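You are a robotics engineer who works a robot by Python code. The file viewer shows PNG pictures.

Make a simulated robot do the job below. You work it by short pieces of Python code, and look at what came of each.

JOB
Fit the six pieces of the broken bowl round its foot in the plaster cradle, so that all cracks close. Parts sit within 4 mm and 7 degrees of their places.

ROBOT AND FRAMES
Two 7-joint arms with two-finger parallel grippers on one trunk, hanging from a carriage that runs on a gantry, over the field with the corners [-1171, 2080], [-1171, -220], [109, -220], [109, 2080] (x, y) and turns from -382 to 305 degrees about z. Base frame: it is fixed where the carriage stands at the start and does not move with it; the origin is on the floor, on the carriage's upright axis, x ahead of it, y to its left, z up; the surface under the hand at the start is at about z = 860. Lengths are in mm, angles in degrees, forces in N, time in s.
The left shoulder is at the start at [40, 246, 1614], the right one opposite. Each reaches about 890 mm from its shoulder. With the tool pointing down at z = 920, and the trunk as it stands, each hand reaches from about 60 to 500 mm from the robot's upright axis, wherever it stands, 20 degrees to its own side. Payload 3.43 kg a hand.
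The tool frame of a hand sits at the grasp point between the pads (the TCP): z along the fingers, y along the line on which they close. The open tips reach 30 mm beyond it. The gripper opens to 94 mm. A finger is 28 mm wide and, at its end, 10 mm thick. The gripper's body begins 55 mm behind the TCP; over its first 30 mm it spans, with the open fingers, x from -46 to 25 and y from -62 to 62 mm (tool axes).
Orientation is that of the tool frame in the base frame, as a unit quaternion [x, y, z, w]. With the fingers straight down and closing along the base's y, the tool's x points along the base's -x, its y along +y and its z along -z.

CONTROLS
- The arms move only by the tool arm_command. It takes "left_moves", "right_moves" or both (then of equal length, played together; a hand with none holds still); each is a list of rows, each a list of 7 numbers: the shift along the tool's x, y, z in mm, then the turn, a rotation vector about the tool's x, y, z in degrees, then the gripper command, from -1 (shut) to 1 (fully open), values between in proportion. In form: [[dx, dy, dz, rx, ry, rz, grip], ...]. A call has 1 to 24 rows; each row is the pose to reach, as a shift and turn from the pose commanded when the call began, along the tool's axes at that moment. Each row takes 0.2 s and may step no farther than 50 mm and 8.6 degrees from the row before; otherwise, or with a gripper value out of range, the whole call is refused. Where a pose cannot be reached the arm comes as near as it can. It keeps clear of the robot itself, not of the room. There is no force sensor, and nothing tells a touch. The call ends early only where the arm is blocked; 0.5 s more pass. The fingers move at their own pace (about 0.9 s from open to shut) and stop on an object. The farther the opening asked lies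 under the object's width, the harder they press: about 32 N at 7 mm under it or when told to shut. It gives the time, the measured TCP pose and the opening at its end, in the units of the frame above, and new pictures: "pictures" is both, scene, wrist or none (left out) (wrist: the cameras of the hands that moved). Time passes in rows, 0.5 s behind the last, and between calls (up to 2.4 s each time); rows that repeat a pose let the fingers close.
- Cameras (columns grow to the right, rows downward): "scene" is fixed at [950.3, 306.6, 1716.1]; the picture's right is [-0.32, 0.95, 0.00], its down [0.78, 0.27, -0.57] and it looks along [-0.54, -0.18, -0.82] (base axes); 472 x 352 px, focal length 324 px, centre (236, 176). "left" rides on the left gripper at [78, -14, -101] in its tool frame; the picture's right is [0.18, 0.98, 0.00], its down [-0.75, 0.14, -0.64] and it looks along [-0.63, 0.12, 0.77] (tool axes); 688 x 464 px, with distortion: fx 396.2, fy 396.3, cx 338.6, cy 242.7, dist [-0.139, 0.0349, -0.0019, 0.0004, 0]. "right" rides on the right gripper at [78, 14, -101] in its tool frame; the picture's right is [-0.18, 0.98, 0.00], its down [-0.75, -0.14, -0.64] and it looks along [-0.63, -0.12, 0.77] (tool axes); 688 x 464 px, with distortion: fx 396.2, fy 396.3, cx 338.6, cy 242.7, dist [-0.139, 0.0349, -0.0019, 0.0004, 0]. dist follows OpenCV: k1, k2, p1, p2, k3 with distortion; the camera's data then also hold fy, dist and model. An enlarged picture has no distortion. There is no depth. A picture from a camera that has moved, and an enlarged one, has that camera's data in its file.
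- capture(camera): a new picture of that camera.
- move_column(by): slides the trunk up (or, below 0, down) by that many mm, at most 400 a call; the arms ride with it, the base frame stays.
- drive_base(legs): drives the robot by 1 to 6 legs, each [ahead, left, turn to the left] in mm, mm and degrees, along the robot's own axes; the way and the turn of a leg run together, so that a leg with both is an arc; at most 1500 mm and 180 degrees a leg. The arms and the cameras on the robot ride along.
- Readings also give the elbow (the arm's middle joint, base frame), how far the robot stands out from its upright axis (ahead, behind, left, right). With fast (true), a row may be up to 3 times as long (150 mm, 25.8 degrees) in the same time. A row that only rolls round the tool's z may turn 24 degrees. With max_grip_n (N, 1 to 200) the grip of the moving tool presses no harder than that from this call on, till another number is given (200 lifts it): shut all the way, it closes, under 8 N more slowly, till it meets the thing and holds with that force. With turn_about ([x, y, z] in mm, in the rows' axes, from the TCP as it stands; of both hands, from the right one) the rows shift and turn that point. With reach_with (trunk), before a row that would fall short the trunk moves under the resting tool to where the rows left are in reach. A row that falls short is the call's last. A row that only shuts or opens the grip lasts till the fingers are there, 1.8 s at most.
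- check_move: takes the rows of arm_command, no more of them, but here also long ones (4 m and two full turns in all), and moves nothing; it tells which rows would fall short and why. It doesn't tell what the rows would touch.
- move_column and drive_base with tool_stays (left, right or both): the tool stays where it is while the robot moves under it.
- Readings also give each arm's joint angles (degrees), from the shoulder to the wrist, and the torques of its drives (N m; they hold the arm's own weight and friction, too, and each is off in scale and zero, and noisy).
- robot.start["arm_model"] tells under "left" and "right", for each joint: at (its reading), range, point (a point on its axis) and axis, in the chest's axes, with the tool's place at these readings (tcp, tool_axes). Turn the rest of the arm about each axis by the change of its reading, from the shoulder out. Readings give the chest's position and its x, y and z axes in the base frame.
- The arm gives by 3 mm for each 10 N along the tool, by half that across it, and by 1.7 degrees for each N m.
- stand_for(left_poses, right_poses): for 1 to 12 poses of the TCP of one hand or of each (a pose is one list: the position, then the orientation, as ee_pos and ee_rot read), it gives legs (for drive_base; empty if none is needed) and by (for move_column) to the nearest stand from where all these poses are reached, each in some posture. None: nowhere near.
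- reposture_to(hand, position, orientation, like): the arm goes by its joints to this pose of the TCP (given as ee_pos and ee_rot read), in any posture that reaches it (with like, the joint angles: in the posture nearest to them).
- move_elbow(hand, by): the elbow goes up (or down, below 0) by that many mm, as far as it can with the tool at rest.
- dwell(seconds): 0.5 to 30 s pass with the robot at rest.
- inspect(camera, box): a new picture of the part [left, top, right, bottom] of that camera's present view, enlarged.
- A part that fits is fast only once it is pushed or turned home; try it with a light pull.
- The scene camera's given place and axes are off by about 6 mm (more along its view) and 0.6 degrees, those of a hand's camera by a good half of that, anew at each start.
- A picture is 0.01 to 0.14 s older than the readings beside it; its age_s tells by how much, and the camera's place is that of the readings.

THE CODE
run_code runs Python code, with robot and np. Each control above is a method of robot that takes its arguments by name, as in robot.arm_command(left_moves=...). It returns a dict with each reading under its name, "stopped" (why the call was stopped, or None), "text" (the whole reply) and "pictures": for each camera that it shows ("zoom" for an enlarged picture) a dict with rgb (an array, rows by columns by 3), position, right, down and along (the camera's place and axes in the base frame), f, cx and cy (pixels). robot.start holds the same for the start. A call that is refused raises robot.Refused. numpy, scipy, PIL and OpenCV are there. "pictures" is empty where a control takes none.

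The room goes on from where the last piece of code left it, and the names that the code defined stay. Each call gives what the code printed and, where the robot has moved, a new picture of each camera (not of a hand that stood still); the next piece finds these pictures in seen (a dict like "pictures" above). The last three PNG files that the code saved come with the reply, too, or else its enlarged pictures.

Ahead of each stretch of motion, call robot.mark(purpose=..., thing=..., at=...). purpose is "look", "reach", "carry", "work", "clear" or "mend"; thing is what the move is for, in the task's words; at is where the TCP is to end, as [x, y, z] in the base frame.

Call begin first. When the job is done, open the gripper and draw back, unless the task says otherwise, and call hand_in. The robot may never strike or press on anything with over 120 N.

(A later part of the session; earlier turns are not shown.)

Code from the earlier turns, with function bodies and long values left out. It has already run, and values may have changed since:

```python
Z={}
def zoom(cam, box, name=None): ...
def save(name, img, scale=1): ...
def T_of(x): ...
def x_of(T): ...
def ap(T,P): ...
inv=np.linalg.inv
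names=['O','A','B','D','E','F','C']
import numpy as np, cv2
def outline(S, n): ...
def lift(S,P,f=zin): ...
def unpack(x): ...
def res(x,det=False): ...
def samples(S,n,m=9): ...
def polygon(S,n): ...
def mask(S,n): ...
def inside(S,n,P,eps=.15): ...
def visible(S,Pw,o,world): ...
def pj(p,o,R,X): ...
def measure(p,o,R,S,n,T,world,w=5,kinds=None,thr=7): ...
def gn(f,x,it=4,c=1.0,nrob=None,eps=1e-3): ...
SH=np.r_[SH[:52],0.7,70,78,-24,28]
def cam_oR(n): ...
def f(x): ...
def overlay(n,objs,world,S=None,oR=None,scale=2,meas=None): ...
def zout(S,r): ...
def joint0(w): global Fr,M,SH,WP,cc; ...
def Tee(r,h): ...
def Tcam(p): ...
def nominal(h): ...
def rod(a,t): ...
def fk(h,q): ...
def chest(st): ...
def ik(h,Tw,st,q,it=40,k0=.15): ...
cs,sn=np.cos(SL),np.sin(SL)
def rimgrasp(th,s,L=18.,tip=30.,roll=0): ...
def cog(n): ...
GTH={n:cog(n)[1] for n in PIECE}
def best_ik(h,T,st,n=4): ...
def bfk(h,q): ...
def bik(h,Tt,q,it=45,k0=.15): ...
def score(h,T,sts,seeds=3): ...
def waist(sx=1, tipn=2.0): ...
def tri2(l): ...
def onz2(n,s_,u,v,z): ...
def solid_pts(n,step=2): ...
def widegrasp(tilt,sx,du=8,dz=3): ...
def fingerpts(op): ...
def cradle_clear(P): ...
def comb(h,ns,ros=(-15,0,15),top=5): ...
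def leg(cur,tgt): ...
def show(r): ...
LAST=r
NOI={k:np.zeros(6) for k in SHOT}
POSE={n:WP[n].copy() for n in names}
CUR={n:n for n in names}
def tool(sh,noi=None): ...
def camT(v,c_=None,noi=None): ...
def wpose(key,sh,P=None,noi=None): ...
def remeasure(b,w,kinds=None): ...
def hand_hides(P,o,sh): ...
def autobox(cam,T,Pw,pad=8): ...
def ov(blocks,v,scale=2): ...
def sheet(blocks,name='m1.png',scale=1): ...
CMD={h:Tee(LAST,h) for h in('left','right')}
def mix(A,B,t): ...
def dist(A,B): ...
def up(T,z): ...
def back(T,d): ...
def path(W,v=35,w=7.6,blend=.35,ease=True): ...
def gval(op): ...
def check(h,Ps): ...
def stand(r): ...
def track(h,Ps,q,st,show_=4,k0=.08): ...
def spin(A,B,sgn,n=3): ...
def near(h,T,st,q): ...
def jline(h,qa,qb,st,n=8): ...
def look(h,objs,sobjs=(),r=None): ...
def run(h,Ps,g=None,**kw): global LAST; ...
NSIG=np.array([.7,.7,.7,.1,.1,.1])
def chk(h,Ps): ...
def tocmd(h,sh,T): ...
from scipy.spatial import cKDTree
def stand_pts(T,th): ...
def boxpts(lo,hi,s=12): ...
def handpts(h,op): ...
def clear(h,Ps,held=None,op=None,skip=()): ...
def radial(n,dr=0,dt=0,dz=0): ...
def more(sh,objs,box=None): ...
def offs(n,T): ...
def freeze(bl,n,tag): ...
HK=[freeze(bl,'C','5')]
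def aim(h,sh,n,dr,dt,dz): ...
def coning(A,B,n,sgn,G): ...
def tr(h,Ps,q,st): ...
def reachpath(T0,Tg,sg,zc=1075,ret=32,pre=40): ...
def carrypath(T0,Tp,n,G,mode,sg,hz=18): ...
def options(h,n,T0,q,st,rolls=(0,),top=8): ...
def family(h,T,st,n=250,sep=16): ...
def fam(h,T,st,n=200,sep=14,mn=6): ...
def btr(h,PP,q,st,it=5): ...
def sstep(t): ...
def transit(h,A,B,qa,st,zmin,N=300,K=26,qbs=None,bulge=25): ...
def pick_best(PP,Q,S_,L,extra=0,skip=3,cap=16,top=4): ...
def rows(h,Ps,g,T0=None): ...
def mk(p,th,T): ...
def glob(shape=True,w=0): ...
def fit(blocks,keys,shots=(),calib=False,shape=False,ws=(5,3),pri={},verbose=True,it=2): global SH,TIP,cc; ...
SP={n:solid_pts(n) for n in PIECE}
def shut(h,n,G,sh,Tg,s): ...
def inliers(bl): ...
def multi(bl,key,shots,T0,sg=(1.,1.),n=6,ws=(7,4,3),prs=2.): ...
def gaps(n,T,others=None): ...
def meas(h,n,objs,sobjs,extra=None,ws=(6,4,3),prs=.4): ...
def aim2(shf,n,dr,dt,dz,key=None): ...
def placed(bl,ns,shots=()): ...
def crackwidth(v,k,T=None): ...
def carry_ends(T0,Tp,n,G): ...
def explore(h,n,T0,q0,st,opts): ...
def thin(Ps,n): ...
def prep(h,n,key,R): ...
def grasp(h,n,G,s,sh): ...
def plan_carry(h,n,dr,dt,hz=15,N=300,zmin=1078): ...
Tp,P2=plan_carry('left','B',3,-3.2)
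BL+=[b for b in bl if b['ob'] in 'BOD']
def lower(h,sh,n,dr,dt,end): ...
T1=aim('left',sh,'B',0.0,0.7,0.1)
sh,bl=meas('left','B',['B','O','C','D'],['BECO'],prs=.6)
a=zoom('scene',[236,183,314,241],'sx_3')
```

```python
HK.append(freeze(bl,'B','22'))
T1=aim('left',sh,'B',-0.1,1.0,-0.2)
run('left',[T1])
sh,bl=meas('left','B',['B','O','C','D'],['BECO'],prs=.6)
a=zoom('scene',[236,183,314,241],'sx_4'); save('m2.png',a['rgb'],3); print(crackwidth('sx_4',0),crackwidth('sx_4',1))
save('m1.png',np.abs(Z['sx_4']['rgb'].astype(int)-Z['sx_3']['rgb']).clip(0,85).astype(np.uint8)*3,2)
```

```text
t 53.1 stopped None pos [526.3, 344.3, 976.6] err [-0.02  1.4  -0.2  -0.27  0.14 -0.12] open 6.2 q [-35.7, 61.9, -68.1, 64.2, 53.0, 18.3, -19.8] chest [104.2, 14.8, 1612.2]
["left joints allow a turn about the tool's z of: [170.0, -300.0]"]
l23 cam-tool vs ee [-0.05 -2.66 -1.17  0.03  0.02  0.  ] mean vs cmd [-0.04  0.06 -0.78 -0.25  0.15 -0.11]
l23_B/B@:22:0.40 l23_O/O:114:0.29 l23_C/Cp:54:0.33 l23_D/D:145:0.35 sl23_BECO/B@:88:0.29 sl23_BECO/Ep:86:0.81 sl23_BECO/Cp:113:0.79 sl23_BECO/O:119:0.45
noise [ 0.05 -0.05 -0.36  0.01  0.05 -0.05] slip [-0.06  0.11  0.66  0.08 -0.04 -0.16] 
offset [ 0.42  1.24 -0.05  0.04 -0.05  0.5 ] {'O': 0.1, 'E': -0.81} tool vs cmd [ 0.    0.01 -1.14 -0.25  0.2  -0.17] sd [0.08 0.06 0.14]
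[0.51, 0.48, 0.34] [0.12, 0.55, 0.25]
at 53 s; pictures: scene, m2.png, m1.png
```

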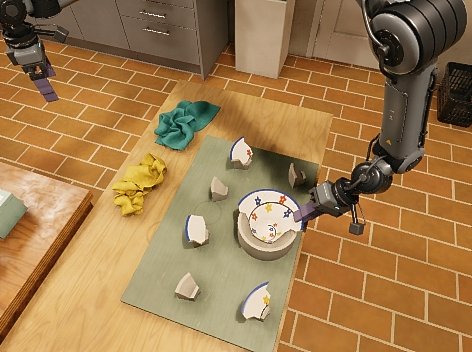

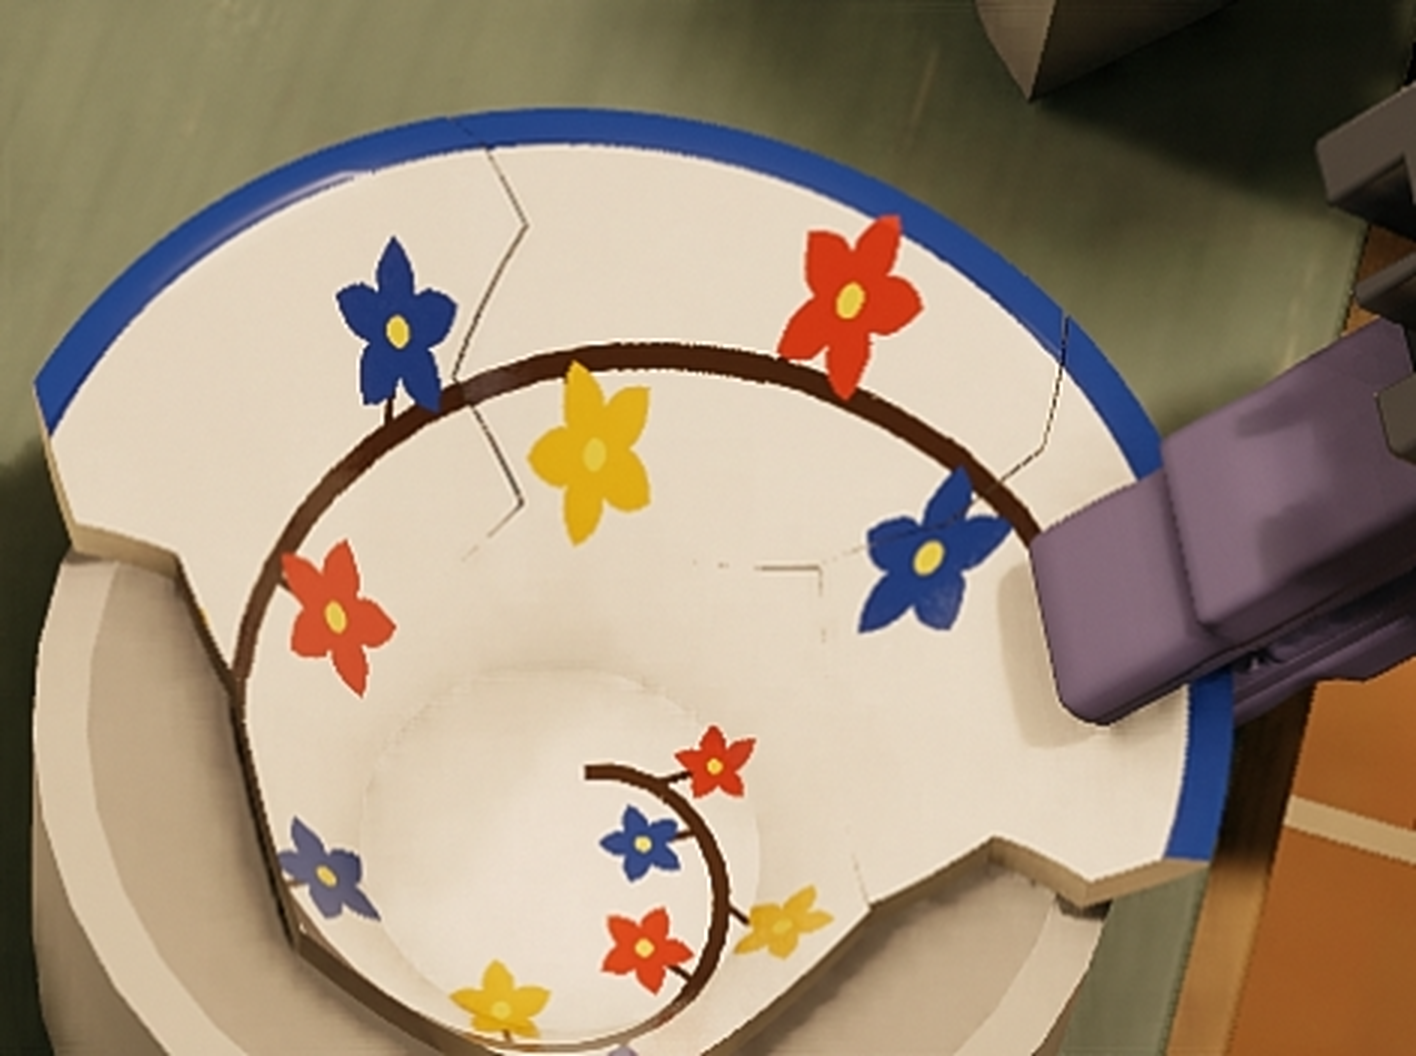

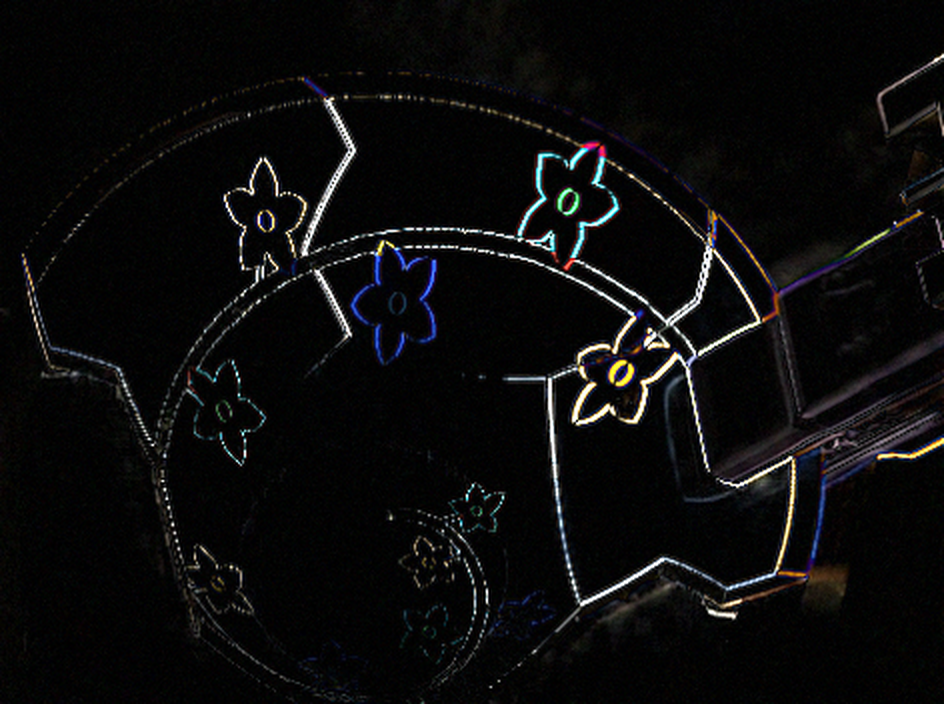

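```python
HK.append(freeze(bl,'B','23'))
mk('clear','third bowl piece',back(CMD['left'],35))
run('left',[CMD['left']],gval(24))
POSE['Bp']=POSE['O']@T_of([0,0,0,0,0,1.0]); CUR['B']='Bp'; POSE['Ep']=POSE['O']@T_of([0,0,0,0,0,.9]); POSE['Cp']=POSE['O']@T_of([0,0,0,0,0,.8])
sh,bl=look('left',['B','O','C','D'],['BECO'])
fit([b for b in bl if b['ob'] in 'OD' and b['v'][0]!='s'],[],[sh],ws=(8,4),verbose=False)
def seat(bl,ns,shots=(),tight=.12):
    """poses of seated shards: free to turn about the bowl's axis, held near the cradle otherwise; closed cracks are not used"""
    sm={n:samples(SH,n) for n in names}; use=[b for b in bl if b['ob'] in ns or (shots and b['v'][0]!='s' and not b['key'].endswith('@'))]
    def mkT(n,x):
        t=np.radians(GTH[n]); F=T_of([64*np.cos(t),64*np.sin(t),-27,0,0,GTH[n]])
        return POSE['O']@T_of([0,0,0,0,0,x[0]])@F@T_of([x[1]*cs-x[2]*sn,0,x[1]*sn+x[2]*cs,x[3],x[4],x[5]])@inv(F)
    X=np.array([[x_of(inv(POSE['O'])@POSE[n+'p'])[5],0,0,0,0,0] for n in ns]); X=np.r_[X.ravel(),np.ravel([NOI[s] for s in shots])]
    for w in(4,3):
        for b in use:
            remeasure(b,w); I,U,N=b['m']; n=b['ob']
            if n=='O' or CUR[n].endswith('p'):
                P=ap(wpose(b['key'],b['sh']),sm[n][0][I]); k=np.ones(len(I),bool); ed=np.isin(sm[n][2][I],['in','out'])
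                for m in names:
                    if m!=n and (m=='O' or CUR[m].endswith('p')) and len(I): k&=~(ed&(cKDTree(ap(POSE[CUR[m]],SP[m])).query(P)[0]<2.5))
                b['m']=(I[k],U[k],N[k])
        def f(x):
            P=dict(POSE); no=dict(NOI); r=[]
            for i,n in enumerate(ns): P[n+'p']=mkT(n,x[6*i:6*i+6])
            for i,s in enumerate(shots): no[s]=x[6*(len(ns)+i):][:6]
            for b in use:
                I,U,N=b['m']; T=camT(b['v'],None,no); r.append(((pj(Z[b['v']],T[:3,3],T[:3,:3],ap(P[b['key']],sm[b['ob']][0][I]))-U)*N).sum(1)/(.6 if b['v'][0]=='s' else 1.))
            for i,n in enumerate(ns): r.append(x[6*i:6*i+6]/[5,.6,tight,2*tight,2*tight,3*tight])
            for s in shots: r.append(no[s]/NSIG)
            return np.concatenate(r)
        X,H=gn(f,X,2,1.,sum(len(b['m'][0]) for b in use))
        for i,n in enumerate(ns): POSE[n+'p']=mkT(n,X[6*i:6*i+6])
        for i,s in enumerate(shots): NOI[s]=X[6*(len(ns)+i):][:6]
    for i,n in enumerate(ns): print(n,'turn',round(X[6*i],2),'offset',offs(n,POSE[n+'p']),gaps(n,POSE[n+'p']))
seat(bl,'BEC',[sh])
a=zoom('scene',[236,183,314,241],'sx_5'); save('m2.png',a['rgb'],3); print(crackwidth('sx_5',0),crackwidth('sx_5',1))
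st=stand(LAST); q0=LAST['left_joint angles']
RD=explore('left','D',CMD['left'],q0,st,[(1,0),(-1,0),(1,15),(1,-15)])
```

```text
t 54.1 stopped None pos [526.0, 342.7, 975.1] err [-0.92  1.49  1.81 -0.27  0.14 -0.12] open 24.2 q [-35.6, 61.8, -68.1, 64.2, 52.9, 18.3, -19.9] chest [104.1, 14.5, 1612.1]
["left joints allow a turn about the tool's z of: [170.0, -300.0]"]
l24 cam-tool vs ee [-0.41 -1.12 -1.38  0.09 -0.02  0.03] mean vs cmd [-1.13  0.92  1.13 -0.23  0.13 -0.1 ]
B turn 0.99 offset [ 0.31  1.11 -0.07  0.26  0.54  0.98] {'O': -0.41, 'E': -0.74}
E turn -0.05 offset [ 0.17 -0.05  0.19 -0.06  0.08  0.3 ] {'O': -0.07, 'B': -0.74, 'C': 0.79}
C turn 0.88 offset [ 0.2   0.99  0.06 -0.09  0.11  0.85] {'O': -0.34, 'E': 0.79}
[0.47, 0.46, 0.33] [0.21, 0.58, 0.23]
-- 1 0
129 score 1.5 margin 10 rows 21.6 jl 153 [  12.   17.  -10.   55.   21. -105.   46.]
220 score 30.5 margin 29 rows 28.6 jl 184 [-18.  79. -69.  62.  10.  57. -69.]
102 score 30.5 margin 32 rows 28.6 jl 187 [-17.  79. -69.  61.  11.  57. -69.]
grasp [16.  9.  2.] place [ -7.  64. -74.  40.   1.  64. -77.] [37. 25.]
-- -1 0
85 score 4.9 margin 10 rows 14.2 jl 160 [  12.   17.   -9.   55.   20. -105. -133.]
233 score 29.5 margin 17 rows 27.9 jl 252 [ -4.  79. -90.  60.  24.  56. 121.]
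195 score 28.4 margin 15 rows 28.6 jl 257 [-32.  77. -44.  62. -10.  57.  96.]
grasp [16.  9.  2.] place [ -5.  62. -85.  36.  23.  64. 122.] [35. 21.]
-- 1 15
69 score 0.8 margin 9 rows 23.2 jl 174 [  27.   15.   -0.   29.   36. -102.   25.]
138 score 30.4 margin 17 rows 29.0 jl 178 [-28.  75. -69.  59.  44.  47. -51.]
182 score 28.7 margin 14 rows 29.0 jl 175 [-32.  75. -63.  60.  41.  48. -53.]
grasp [11.  7. -7.] place [-20.  59. -67.  37.  36.  58. -55.] [35. 22.]
-- 1 -15
138 score 4.7 margin 12 rows 20.9 jl 147 [   6.   21.  -18.   66.    0. -103.   73.]
160 score 21.7 margin 29 rows 28.8 jl 228 [  23.   76. -108.   55.  -11.   64.  -80.]
52 score 21.5 margin 27 rows 28.9 jl 233 [  27.   76. -115.   56.   -4.   64.  -75.]
grasp [18. 12.  6.] place [  12.   58. -102.   27.   -4.   74.  -75.] [30. 12.]
at 54 s; pictures: scene, left, m2.png
```

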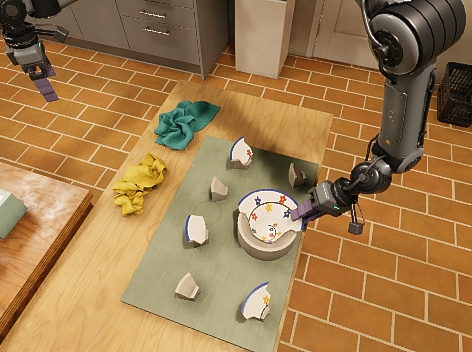

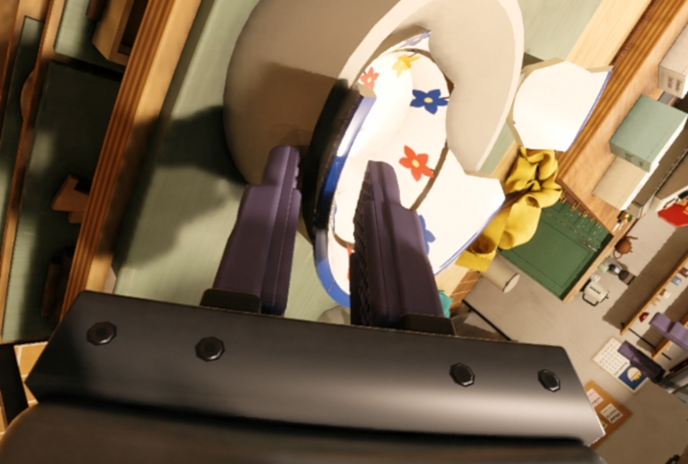

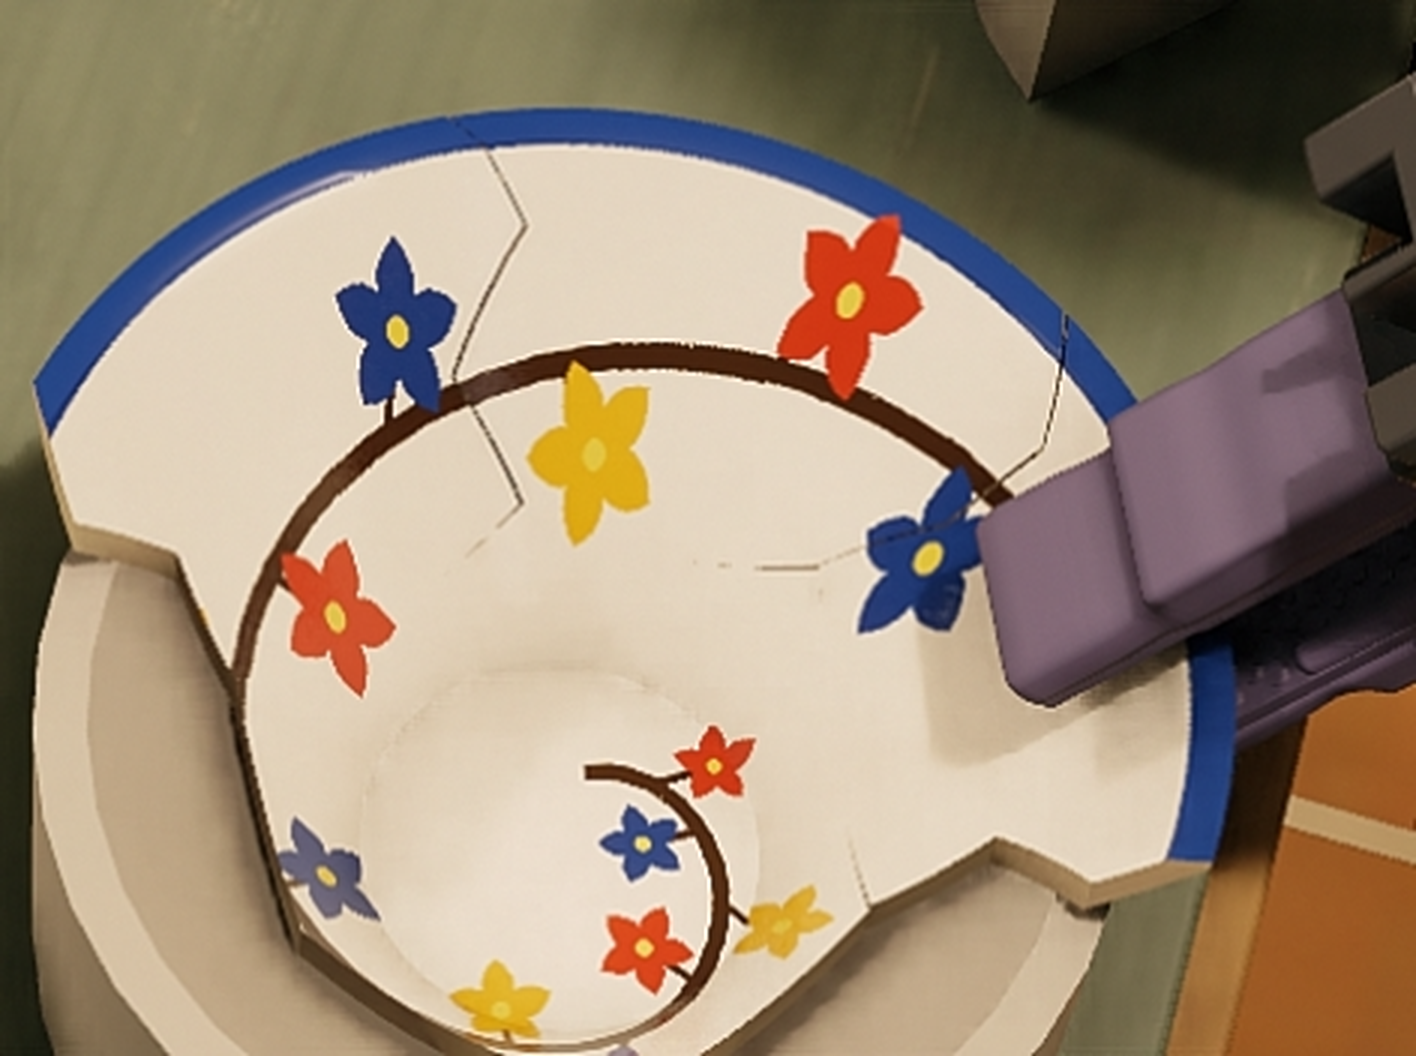

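```python
POSE['Ep']=POSE['O']@T_of([0,0,0,0,0,.93])@radial('E',.2,0,.15)
for key in((1,0),(-1,0),(1,-15)):
    print(key); G,Tg,P1,PC=prep('left','D',key,RD)
```

```text
(1, 0)
24 34
0: hand 7 B z76 | 1: hand 12 B z95 | 2: hand 10 B z100 | 3: hand 20 B z109 | 4: hand 33 B z120 | 5: hand 48 B z129 | 6: hand 61 B z134 | 7: hand 72 cradle z135 | 8: hand 73 cradle z135 | 9: hand 72 cradle z134 | 10: hand 70 cradle z134 | 11: hand 68 cradle z134 | 12: hand 68 cradle z134 | 13: hand 68 cradle z133 | 14: hand 72 cradle z133 | 15: hand 79 cradle z133 | 16: hand 74 D z133 | 17: hand 65 D z133 | 18: hand 55 D z128 | 19: hand 41 D z117 | 20: hand 25 D z103 | 21: hand 14 D z90 | 22: hand 21 D z83 | 23: hand 25 D z81
every row is in reach
(-1, 0)
17 33
0: hand 7 B z75 | 1: hand 11 B z95 | 2: hand 21 B z109 | 3: hand 44 E z126 | 4: hand 57 E z133 | 5: hand 56 C z134 | 6: hand 51 C z135 | 7: hand 48 C z137 | 8: hand 50 C z139 | 9: hand 58 C z138 | 10: hand 68 D z136 | 11: hand 56 D z131 | 12: hand 40 D z119 | 13: hand 25 D z103 | 14: hand 18 D z89 | 15: hand 22 D z83 | 16: hand 25 D z81
every row is in reach
(1, -15)
23 34
0: hand 7 B z76 | 1: hand 13 B z94 | 2: hand 11 B z100 | 3: hand 20 B z109 | 4: hand 35 B z120 | 5: hand 51 B z129 | 6: hand 64 B z132 | 7: hand 76 B z133 | 8: hand 81 C z133 | 9: hand 73 C z133 | 10: hand 69 C z133 | 11: hand 67 C z133 | 12: hand 64 C z133 | 13: hand 65 C z133 | 14: hand 71 C z133 | 15: hand 80 C z133 | 16: hand 75 D z133 | 17: hand 64 D z129 | 18: hand 48 D z118 | 19: hand 26 D z103 | 20: hand 11 D z88 | 21: hand 17 D z80 | 22: hand 23 D z77
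every row is in reach
at 54 s; pictures: scene
```

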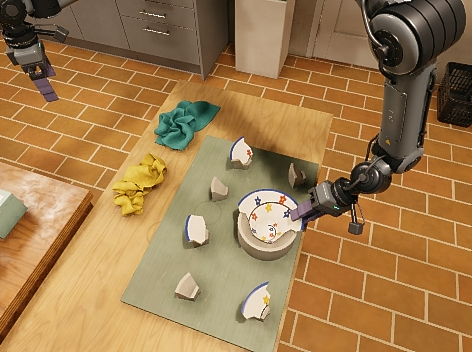

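```python
G,P_r,P_c=RD[(-1,0)]; Tg=POSE['D']@G
P1=path([CMD['left'],back(CMD['left'],26)]+[up(P,10*np.sin(np.pi*(i+1)/(len(P_r)))**.5 if i<len(P_r)-1 else 0) for i,P in enumerate(P_r)],v=38,w=8.3); clear('left',P1,None,26)
mk('reach','fourth bowl piece',Tg)
run('left',P1,gval(26))
sh,bl=look('left',['D','A'],['D','BECO'])
hb=[b for b in bl if b['v'][0]!='s']
fit(hb,[],[sh],ws=(12,6,3)); print(NOI[sh],'target in tool',x_of(inv(tool(sh))@Tg))
for b in bl: remeasure(b,3)
sheet(bl)
```

```text
0: hand 9 B z74 | 1: hand 16 B z99 | 2: hand 24 B z113 | 3: hand 48 E z132 | 4: hand 63 E z142 | 5: hand 64 C z143 | 6: hand 61 C z145 | 7: hand 58 C z147 | 8: hand 59 C z149 | 9: hand 65 C z148 | 10: hand 76 D z145 | 11: hand 64 D z139 | 12: hand 48 D z126 | 13: hand 31 D z109 | 14: hand 22 D z94 | 15: hand 22 D z84 | 16: hand 25 D z81
t 58.0 stopped None pos [658.4, 33.2, 997.6] err [ 0.37 -1.11 -0.8   0.27 -0.15  0.08] open 26.0 q [13.0, 17.0, -8.9, 54.0, 17.9, -104.3, -131.3] chest [104.2, 14.7, 1614.2]
["left joints allow a turn about the tool's z of: [120.0, -360.0]"]
l25 cam-tool vs ee [-0.72 -0.57 -0.26  0.   -0.09  0.03] mean vs cmd [ 0.01 -1.4  -0.93  0.27 -0.2   0.1 ]
l25_D/D:94:0.34 l25_A/A:15:1.35
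[ 0.35  0.88 -0.64 -0.34 -0.06 -0.03] target in tool [-0.17  0.46 43.57  0.07  0.26 -0.07]
at 58 s; pictures: scene, left, m1.png
```

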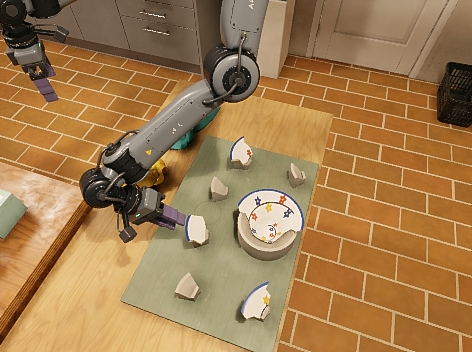

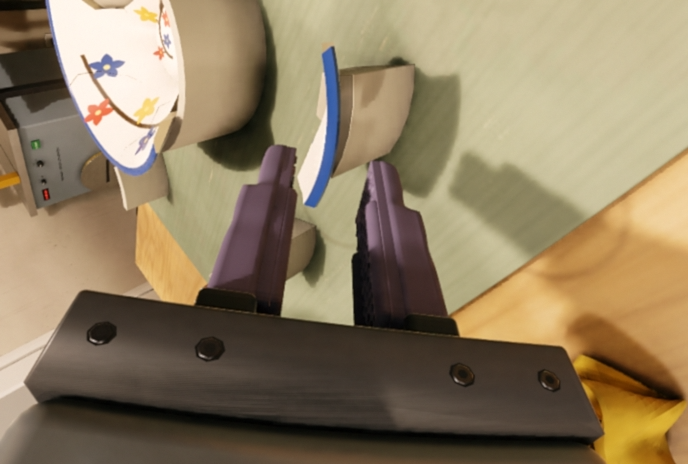

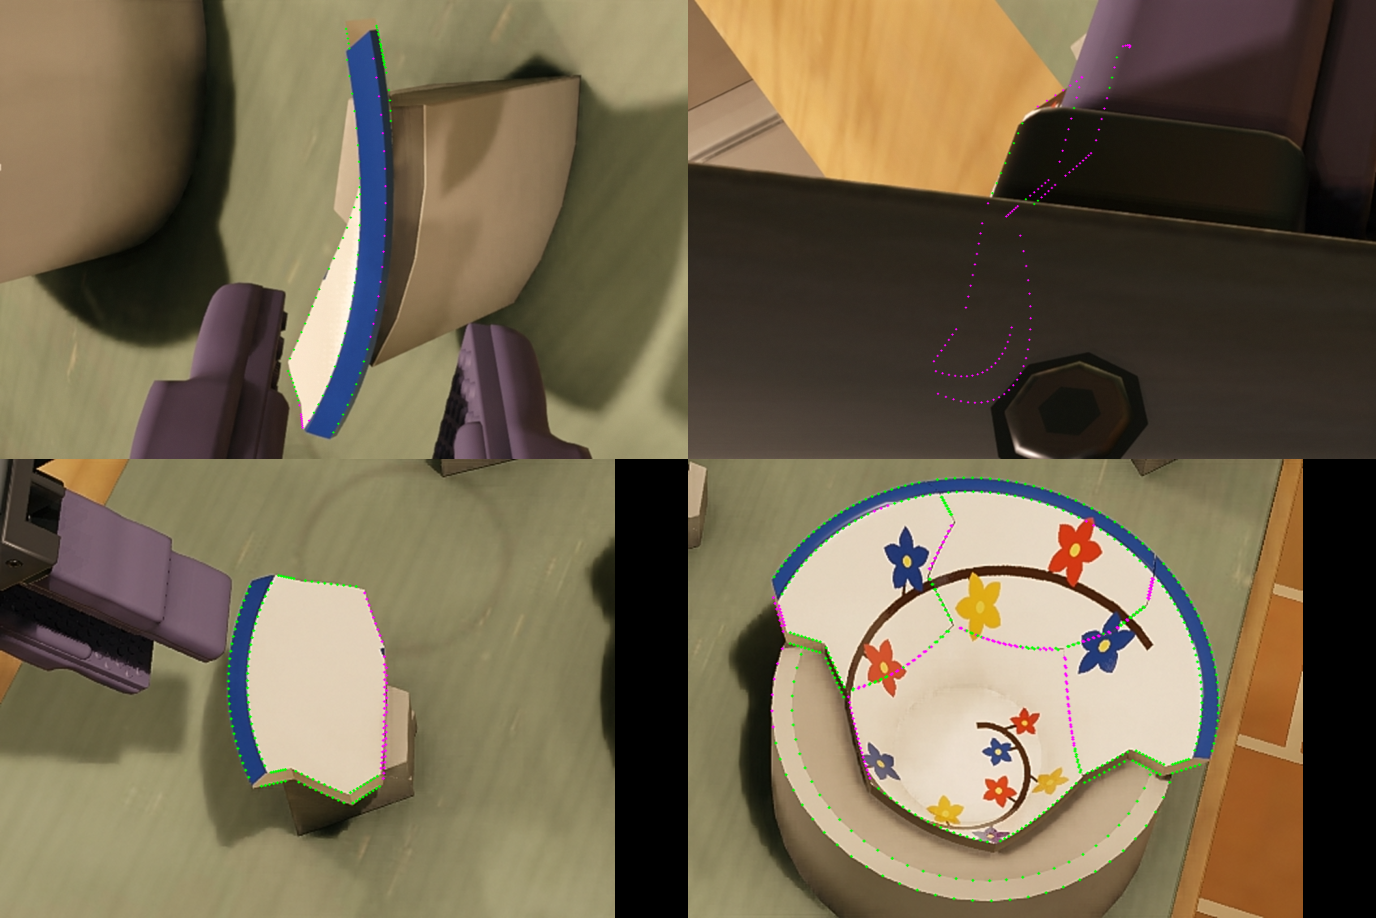

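```python
hb=[b for b in bl if b['v'][0]!='s' and b['ob']=='D']; NOI[sh]=np.zeros(6)
fit(hb,[],[sh],ws=(10,5,3)); print(NOI[sh],'target in tool',x_of(inv(tool(sh))@Tg)); BL+=hb
seat(bl,'BC')
sh,bl=grasp('left','D',G,-1,sh)
for dr,dt in((3,-1),(3,-2),(3,-2.5),(3,-3)): print(dr,dt,gaps('D',POSE['O']@radial('D',dr,dt,0)))
```

```text
l25_D/D:95:0.35
[ 0.13  0.91 -0.5  -0.32  0.01  0.04] target in tool [ 0.01  0.44 43.43  0.06  0.19 -0.13]
B turn 0.81 offset [0.32 0.91 0.35 0.27 0.26 0.87] {'O': -0.27, 'E': 0.29}
C turn 0.95 offset [ 0.17  1.06  0.2  -0.09  0.06  0.9 ] {'O': -0.38, 'E': 0.24}
t 60.3 stopped None pos [649.6, 58.3, 963.5] err [ 0.35  0.98 -1.02  0.11 -0.34 -0.05] open 6.2 q [11.6, 16.2, -6.7, 49.5, 16.9, -98.1, -130.9] chest [104.2, 14.8, 1614.2]
["left joints allow a turn about the tool's z of: [120.0, -350.0]"]
l26 cam-tool vs ee [-1.53 -1.91 -0.13  0.06  0.    0.07] mean vs cmd [-0.41  0.02 -1.09  0.14 -0.34 -0.01]
106 106 110 110 110 110 110 106 l26_D/D@:44:0.56 sl26_D/D@:91:0.18
noise [ 0.98  0.47  0.23 -0.02  0.02  0.01] shard vs plan [-0.89  1.05 -0.06  0.16  0.02  0.13] sd [0.32 0.44 0.5  0.09 0.16 0.16] moved on stand [ 0.29 -0.41 -0.91 -0.08  0.33  0.08]
3 -1 {'O': 2.93, 'B': 1.74}
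3 -2 {'O': 2.91, 'B': 2.74}
3 -2.5 {'O': 2.9, 'B': 3.23}
3 -3 {'O': 2.9, 'B': 3.73}
at 60 s; pictures: scene, left, m1.png
```

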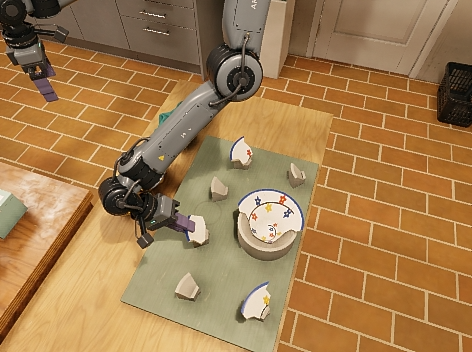

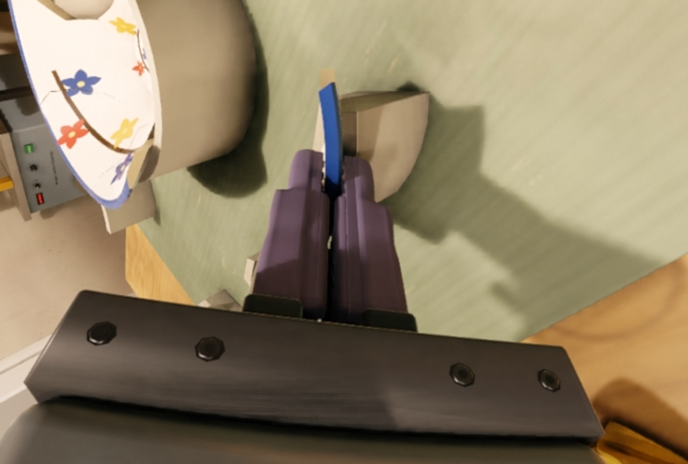

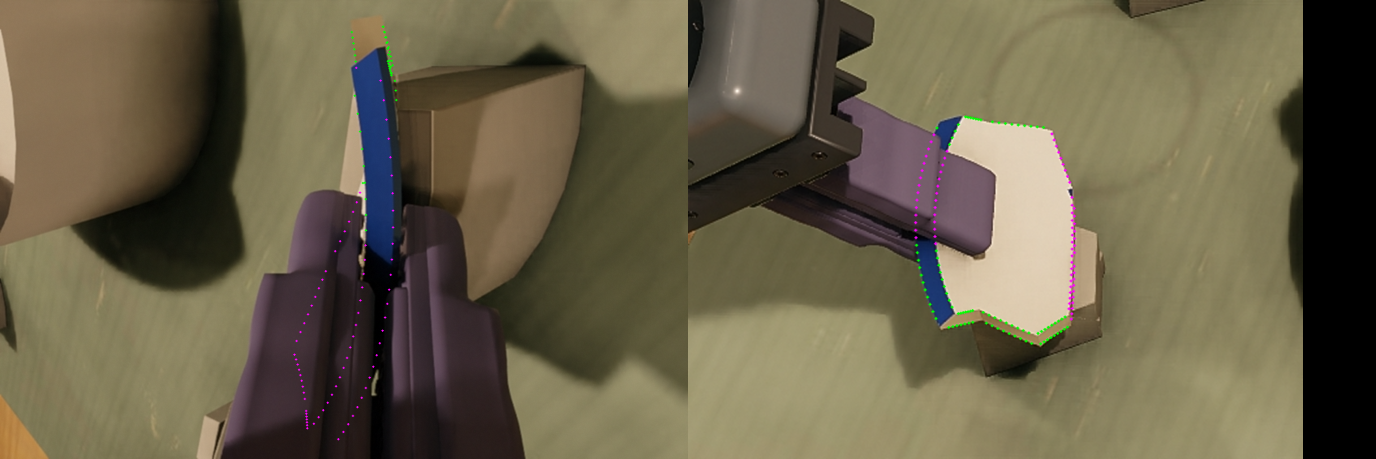

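```python
_samples0=samples
def samples(S,n,m=9):
    P,Q,K,W=_samples0(S,n,m)
    if n=='O': return P,Q,K,W
    O,I=outline(S,n); t=np.linspace(.2,.8,4)[:,None]; p=[];q=[]
    for i in range(1,7):
        a=lift(S,O[i])[0]; b=lift(S,O[i],zout)[0]; p.append(a+(b-a)*t); q.append(a+(b-a)*(t+.01))
    for i,j in((0,0),(7,1)):
        a=lift(S,I[j])[0]; b=lift(S,O[i])[0]; p.append(a+(b-a)*t); q.append(a+(b-a)*(t+.01))
    p=np.vstack(p); q=np.vstack(q)
    return np.vstack([P,p]),np.vstack([Q,q]),np.r_[K,['vert']*len(p)],np.vstack([W,p])
def remeasure(b,w,kinds=None):
    T=camT(b['v']); W={n:wpose(k,b['sh']) for n,k in b['world'].items() if not(k.endswith('@') and b['sh'] is None)}; n=b['ob']
    I,U,N=measure(Z[b['v']],T[:3,3],T[:3,:3],SH,n,W[n],W,w,kinds or b.get('kinds'))
    if len(I):
        sm=samples(SH,n); P=ap(W[n],sm[0][I]); k=np.ones(len(I),bool)
        if b.get('hand'): k&=~hand_hides(P,T[:3,3],b['hand'])
        ed=np.isin(sm[2][I],['in','out','vert'])
        for m,Tm in W.items():   # edges in nearly closed cracks can't be told apart
            if m!=n and np.linalg.norm(Tm[:3,3]-W[n][:3,3])<8:
                k&=~(ed&(TREE[m].query(ap(inv(Tm),P))[0]<(2.0 if b['v'][0]=='s' else 1.2)))
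        I,U,N=I[k],U[k],N[k]
    b['m']=(I,U,N)
TREE={n:cKDTree(SP[n]) for n in names}
sd=fit(bl,['D@'],[sh],ws=(6,4,3),pri={'D@':(POSE['D@'].copy(),np.full(6,1.2))}); print(NOI[sh],x_of(POSE['D@']@G),sd[:6]); sheet(bl)
HK.append(freeze(bl,'D','26')); BL+=bl
def carry_ends(T0,Tp,n,G,lift=72):
    o=(T0@inv(G))[:3,:3]@[np.cos(np.radians(GTH[n])),np.sin(np.radians(GTH[n])),0]
    a=up(T0,lift); a[:3,3]+=o*10; return a,up(Tp,68)
_ce=carry_ends; carry_ends=lambda *a:_ce(*a,lift=55)
Tp,P2=plan_carry('left','D',3,-2,N=500)
```

```text
l26_D/D@:55:0.52 sl26_D/D@:113:0.34
[ 0.17  0.5  -0.27 -0.01 -0.    0.01] [ 0.04  0.97  0.34  0.34  0.06 -0.04] [0.09 0.42 0.48 0.09 0.13 0.13]
356 score 28.9 margin 20 rows 29.8 jl 235 [-23.  78. -59.  61.   3.  57. 105.]
276 score 28.8 margin 19 rows 29.3 jl 251 [-27.  78. -52.  61.  -3.  57. 101.]
62 score 28.5 margin 20 rows 30.0 jl 248 [-30.  77. -47.  61.  -8.  57.  97.]
[ -7.  63. -70.  38.  -8.  64.  95.]
36
0: hand 18 standD z71 shard 7 standD | 1: hand 50 standD z103 shard 23 standD | 2: hand 57 standD z111 shard 27 standD | 3: hand 60 standD z114 shard 29 standD | 4: hand 66 standD z121 shard 33 standD | 5: hand 74 standD z130 shard 40 standD | 6: hand 85 standD z140 shard 47 standD | 7: hand 96 standD z152 shard 57 standD | 8: hand 106 standD z162 shard 66 standD | 9: hand 113 standD z167 shard 72 standD | 10: hand 113 standD z167 shard 74 standD | 11: hand 108 C z166 shard 76 standD | 12: hand 101 C z166 shard 79 standD | 13: hand 98 C z166 shard 81 standD | 14: hand 98 C z167 shard 84 standD | 15: hand 103 C z168 shard 86 standD | 16: hand 110 C z169 shard 88 standD | 17: hand 109 cradle z168 shard 92 standD | 18: hand 104 cradle z166 shard 89 cradle | 19: hand 101 cradle z165 shard 80 cradle | 20: hand 99 cradle z165 shard 73 cradle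 | 21: hand 99 cradle z165 shard 66 cradle | 22: hand 100 cradle z166 shard 59 cradle | 23: hand 101 cradle z167 shard 55 cradle | 24: hand 98 cradle z164 shard 53 cradle | 25: hand 93 cradle z159 shard 51 cradle | 26: hand 87 cradle z153 shard 49 cradle | 27: hand 81 cradle z147 shard 48 cradle | 28: hand 75 cradle z141 shard 48 cradle | 29: hand 72 cradle z138 shard 47 cradle | 30: hand 63 B z135 shard 44 B | 31: hand 57 B z135 shard 39 B | 32: hand 36 B z107 shard 19 B | 33: hand 31 cradle z96 shard 11 B | 34: hand 23 cradle z87 shard 5 B | 35: hand 19 cradle z83 shard 3 B
every row is in reach
at 60 s; pictures: scene, m1.png
```

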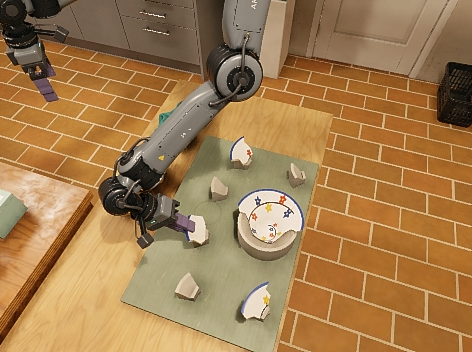

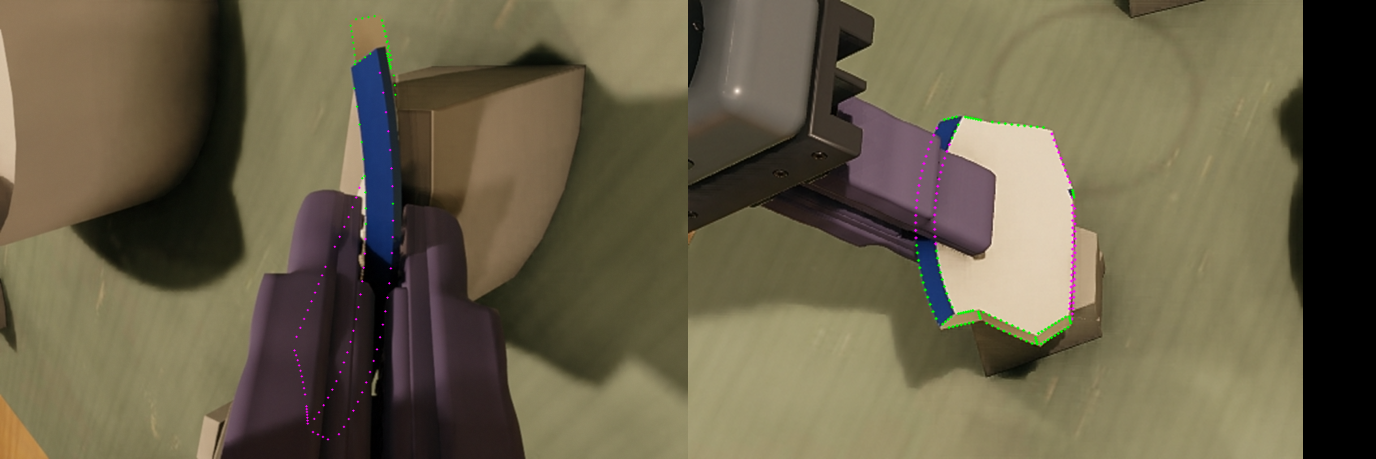

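```python
mk('carry','fourth bowl piece',Tp)
if run('left',P2[:19]):
    shm,blm=look('left',['D'],['D'])
    run('left',P2[19:])
    sd=multi(blm,'D@',[shm],POSE['D@'].copy(),sg=(.4,.4),n=4,prs=.8); print('mid',NOI[shm],x_of(POSE['D@']@G))
    sh,bl=meas('left','D',['D','O','B','C','F'],['DBECO'],prs=.7)
```

```text
t 64.6 stopped None pos [637.7, 186.8, 1079.4] err [-1.55  1.58 -0.18  0.18 -0.22 -0.23] open 6.1 q [-32.1, 86.8, -55.2, 104.1, 36.4, -14.0, 13.0] chest [102.6, 14.1, 1613.8]
["left joints allow a turn about the tool's z of: [180.0, -160.0]"]
l27 cam-tool vs ee [ 0.01 -1.79 -1.1  -0.02 -0.17  0.15] mean vs cmd [-1.54  0.69 -0.74  0.17 -0.3  -0.15]
t 68.3 stopped None pos [620.3, 339.3, 991.8] err [-1.77  0.53 -0.39  0.11 -0.11  0.24] open 6.1 q [-10.7, 66.9, -64.9, 44.4, -10.6, 61.5, 93.6] chest [102.7, 14.1, 1613.8]
["left joints allow a turn about the tool's z of: [320.0, -120.0]"]
103 103 103 103 l27_D/D@:56:0.39 sl27_D/D@:81:0.35
mid [ 0.88 -0.44 -0.16 -0.04  0.02 -0.  ] [ 0.2   1.01  0.35  0.48  0.14 -0.05]
l28 cam-tool vs ee [ 0.96 -0.72  0.61 -0.12 -0.12 -0.11] mean vs cmd [-1.29  0.17 -0.09  0.05 -0.17  0.18]
l28_D/D@:49:0.24 l28_O/O:60:0.42 l28_B/Bp:40:0.34 l28_C/Cp:54:0.40 sl28_DBECO/D@:68:0.15 sl28_DBECO/Bp:33:0.43 sl28_DBECO/Ep:52:0.37 sl28_DBECO/Cp:102:0.27 sl28_DBECO/O:60:0.36
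noise [-0.4  -0.61 -0.36  0.01  0.22 -0.15] slip [ 0.61 -0.09 -0.74  0.09 -0.59  0.32] 
offset [ 3.2  -3.3  16.37 -0.57  0.29  0.03] {'O': 2.95, 'B': 4.06} tool vs cmd [-1.69 -0.44 -0.45  0.06  0.05  0.03] sd [0.06 0.06 0.21]
at 68 s; pictures: scene, left, m1.png
```

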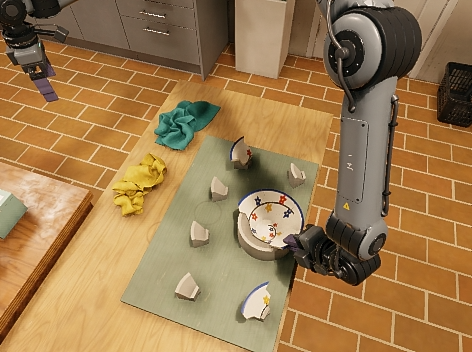

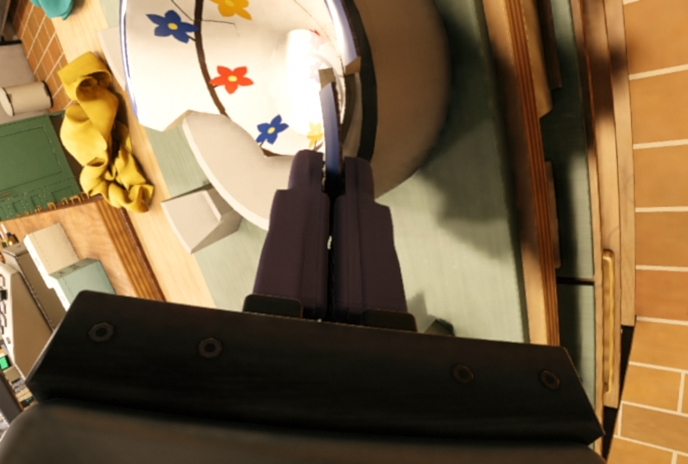

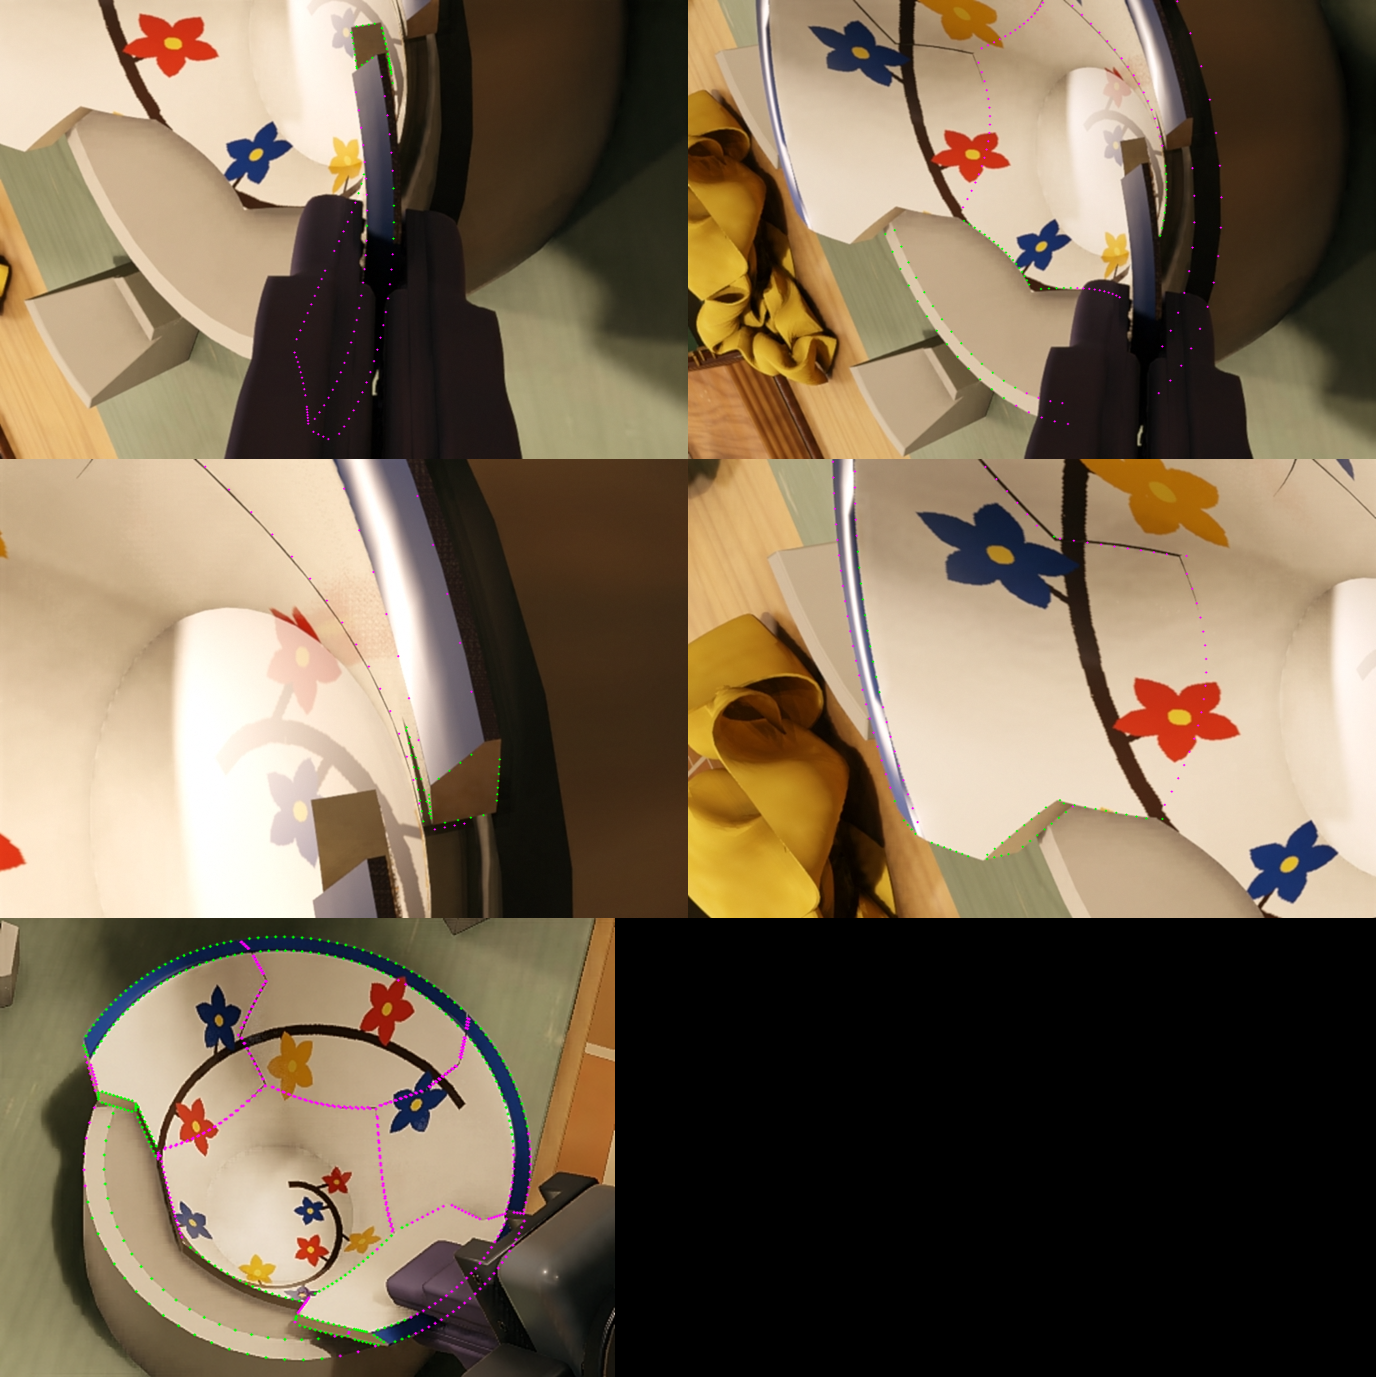

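```python
HK.append(freeze(bl,'D','28'))
TURN=0.85
def aim(h,sh,n,dr,dt,dz): return tocmd(h,sh,POSE['O']@T_of([0,0,0,0,0,TURN])@radial(n,dr,dt,dz)@inv(POSE[n+'@']))
lower('left',sh,'D',3,-3,(0.5,-0.6,1.0))
sh,bl=meas('left','D',['D','O','B','C'],['DBECO'],prs=.5)
BOX=[232,186,316,260]
a=zoom('scene',BOX,'sx_6'); save('m2.png',a['rgb'],3); print([crackwidth('sx_6',k) for k in(0,1,2)])
```

```text
t 69.8 stopped None pos [615.2, 338.5, 977.3] err [-1.65 -0.42 -0.57 -0.01 -0.07  0.06] open 6.1 q [-8.5, 63.8, -66.9, 40.2, -11.5, 62.1, 93.5] chest [102.7, 14.2, 1613.8]
["left joints allow a turn about the tool's z of: [320.0, -110.0]"]
l29 cam-tool vs ee [ 1.38 -0.52  0.14  0.03  0.08 -0.05] mean vs cmd [-0.96 -0.68 -0.5   0.01 -0.03  0.03]
l29_D/D@:16:0.49 l29_O/O:58:0.56 l29_B/Bp:9:0.18 l29_C/Cp:57:0.50 sl29_DBECO/D@:49:0.24 sl29_DBECO/Bp:34:0.42 sl29_DBECO/Ep:52:0.36 sl29_DBECO/Cp:102:0.26 sl29_DBECO/O:61:0.40
noise [ 0.21 -0.32  0.33  0.09  0.17 -0.29] slip [-0.55  0.22 -0.09  0.18  0.05 -0.34] 
offset [0.01 0.83 1.16 0.51 0.21 1.25] {'O': -0.54, 'B': -0.04} tool vs cmd [-0.76 -1.   -0.17  0.1   0.14 -0.26] sd [0.21 0.07 0.27]
[[0.33, 0.68, None], [0.2, 0.4, 0.25], [0.25, -0.01, 0.0]]
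at 70 s; pictures: scene, left, m1.png, m2.png
```

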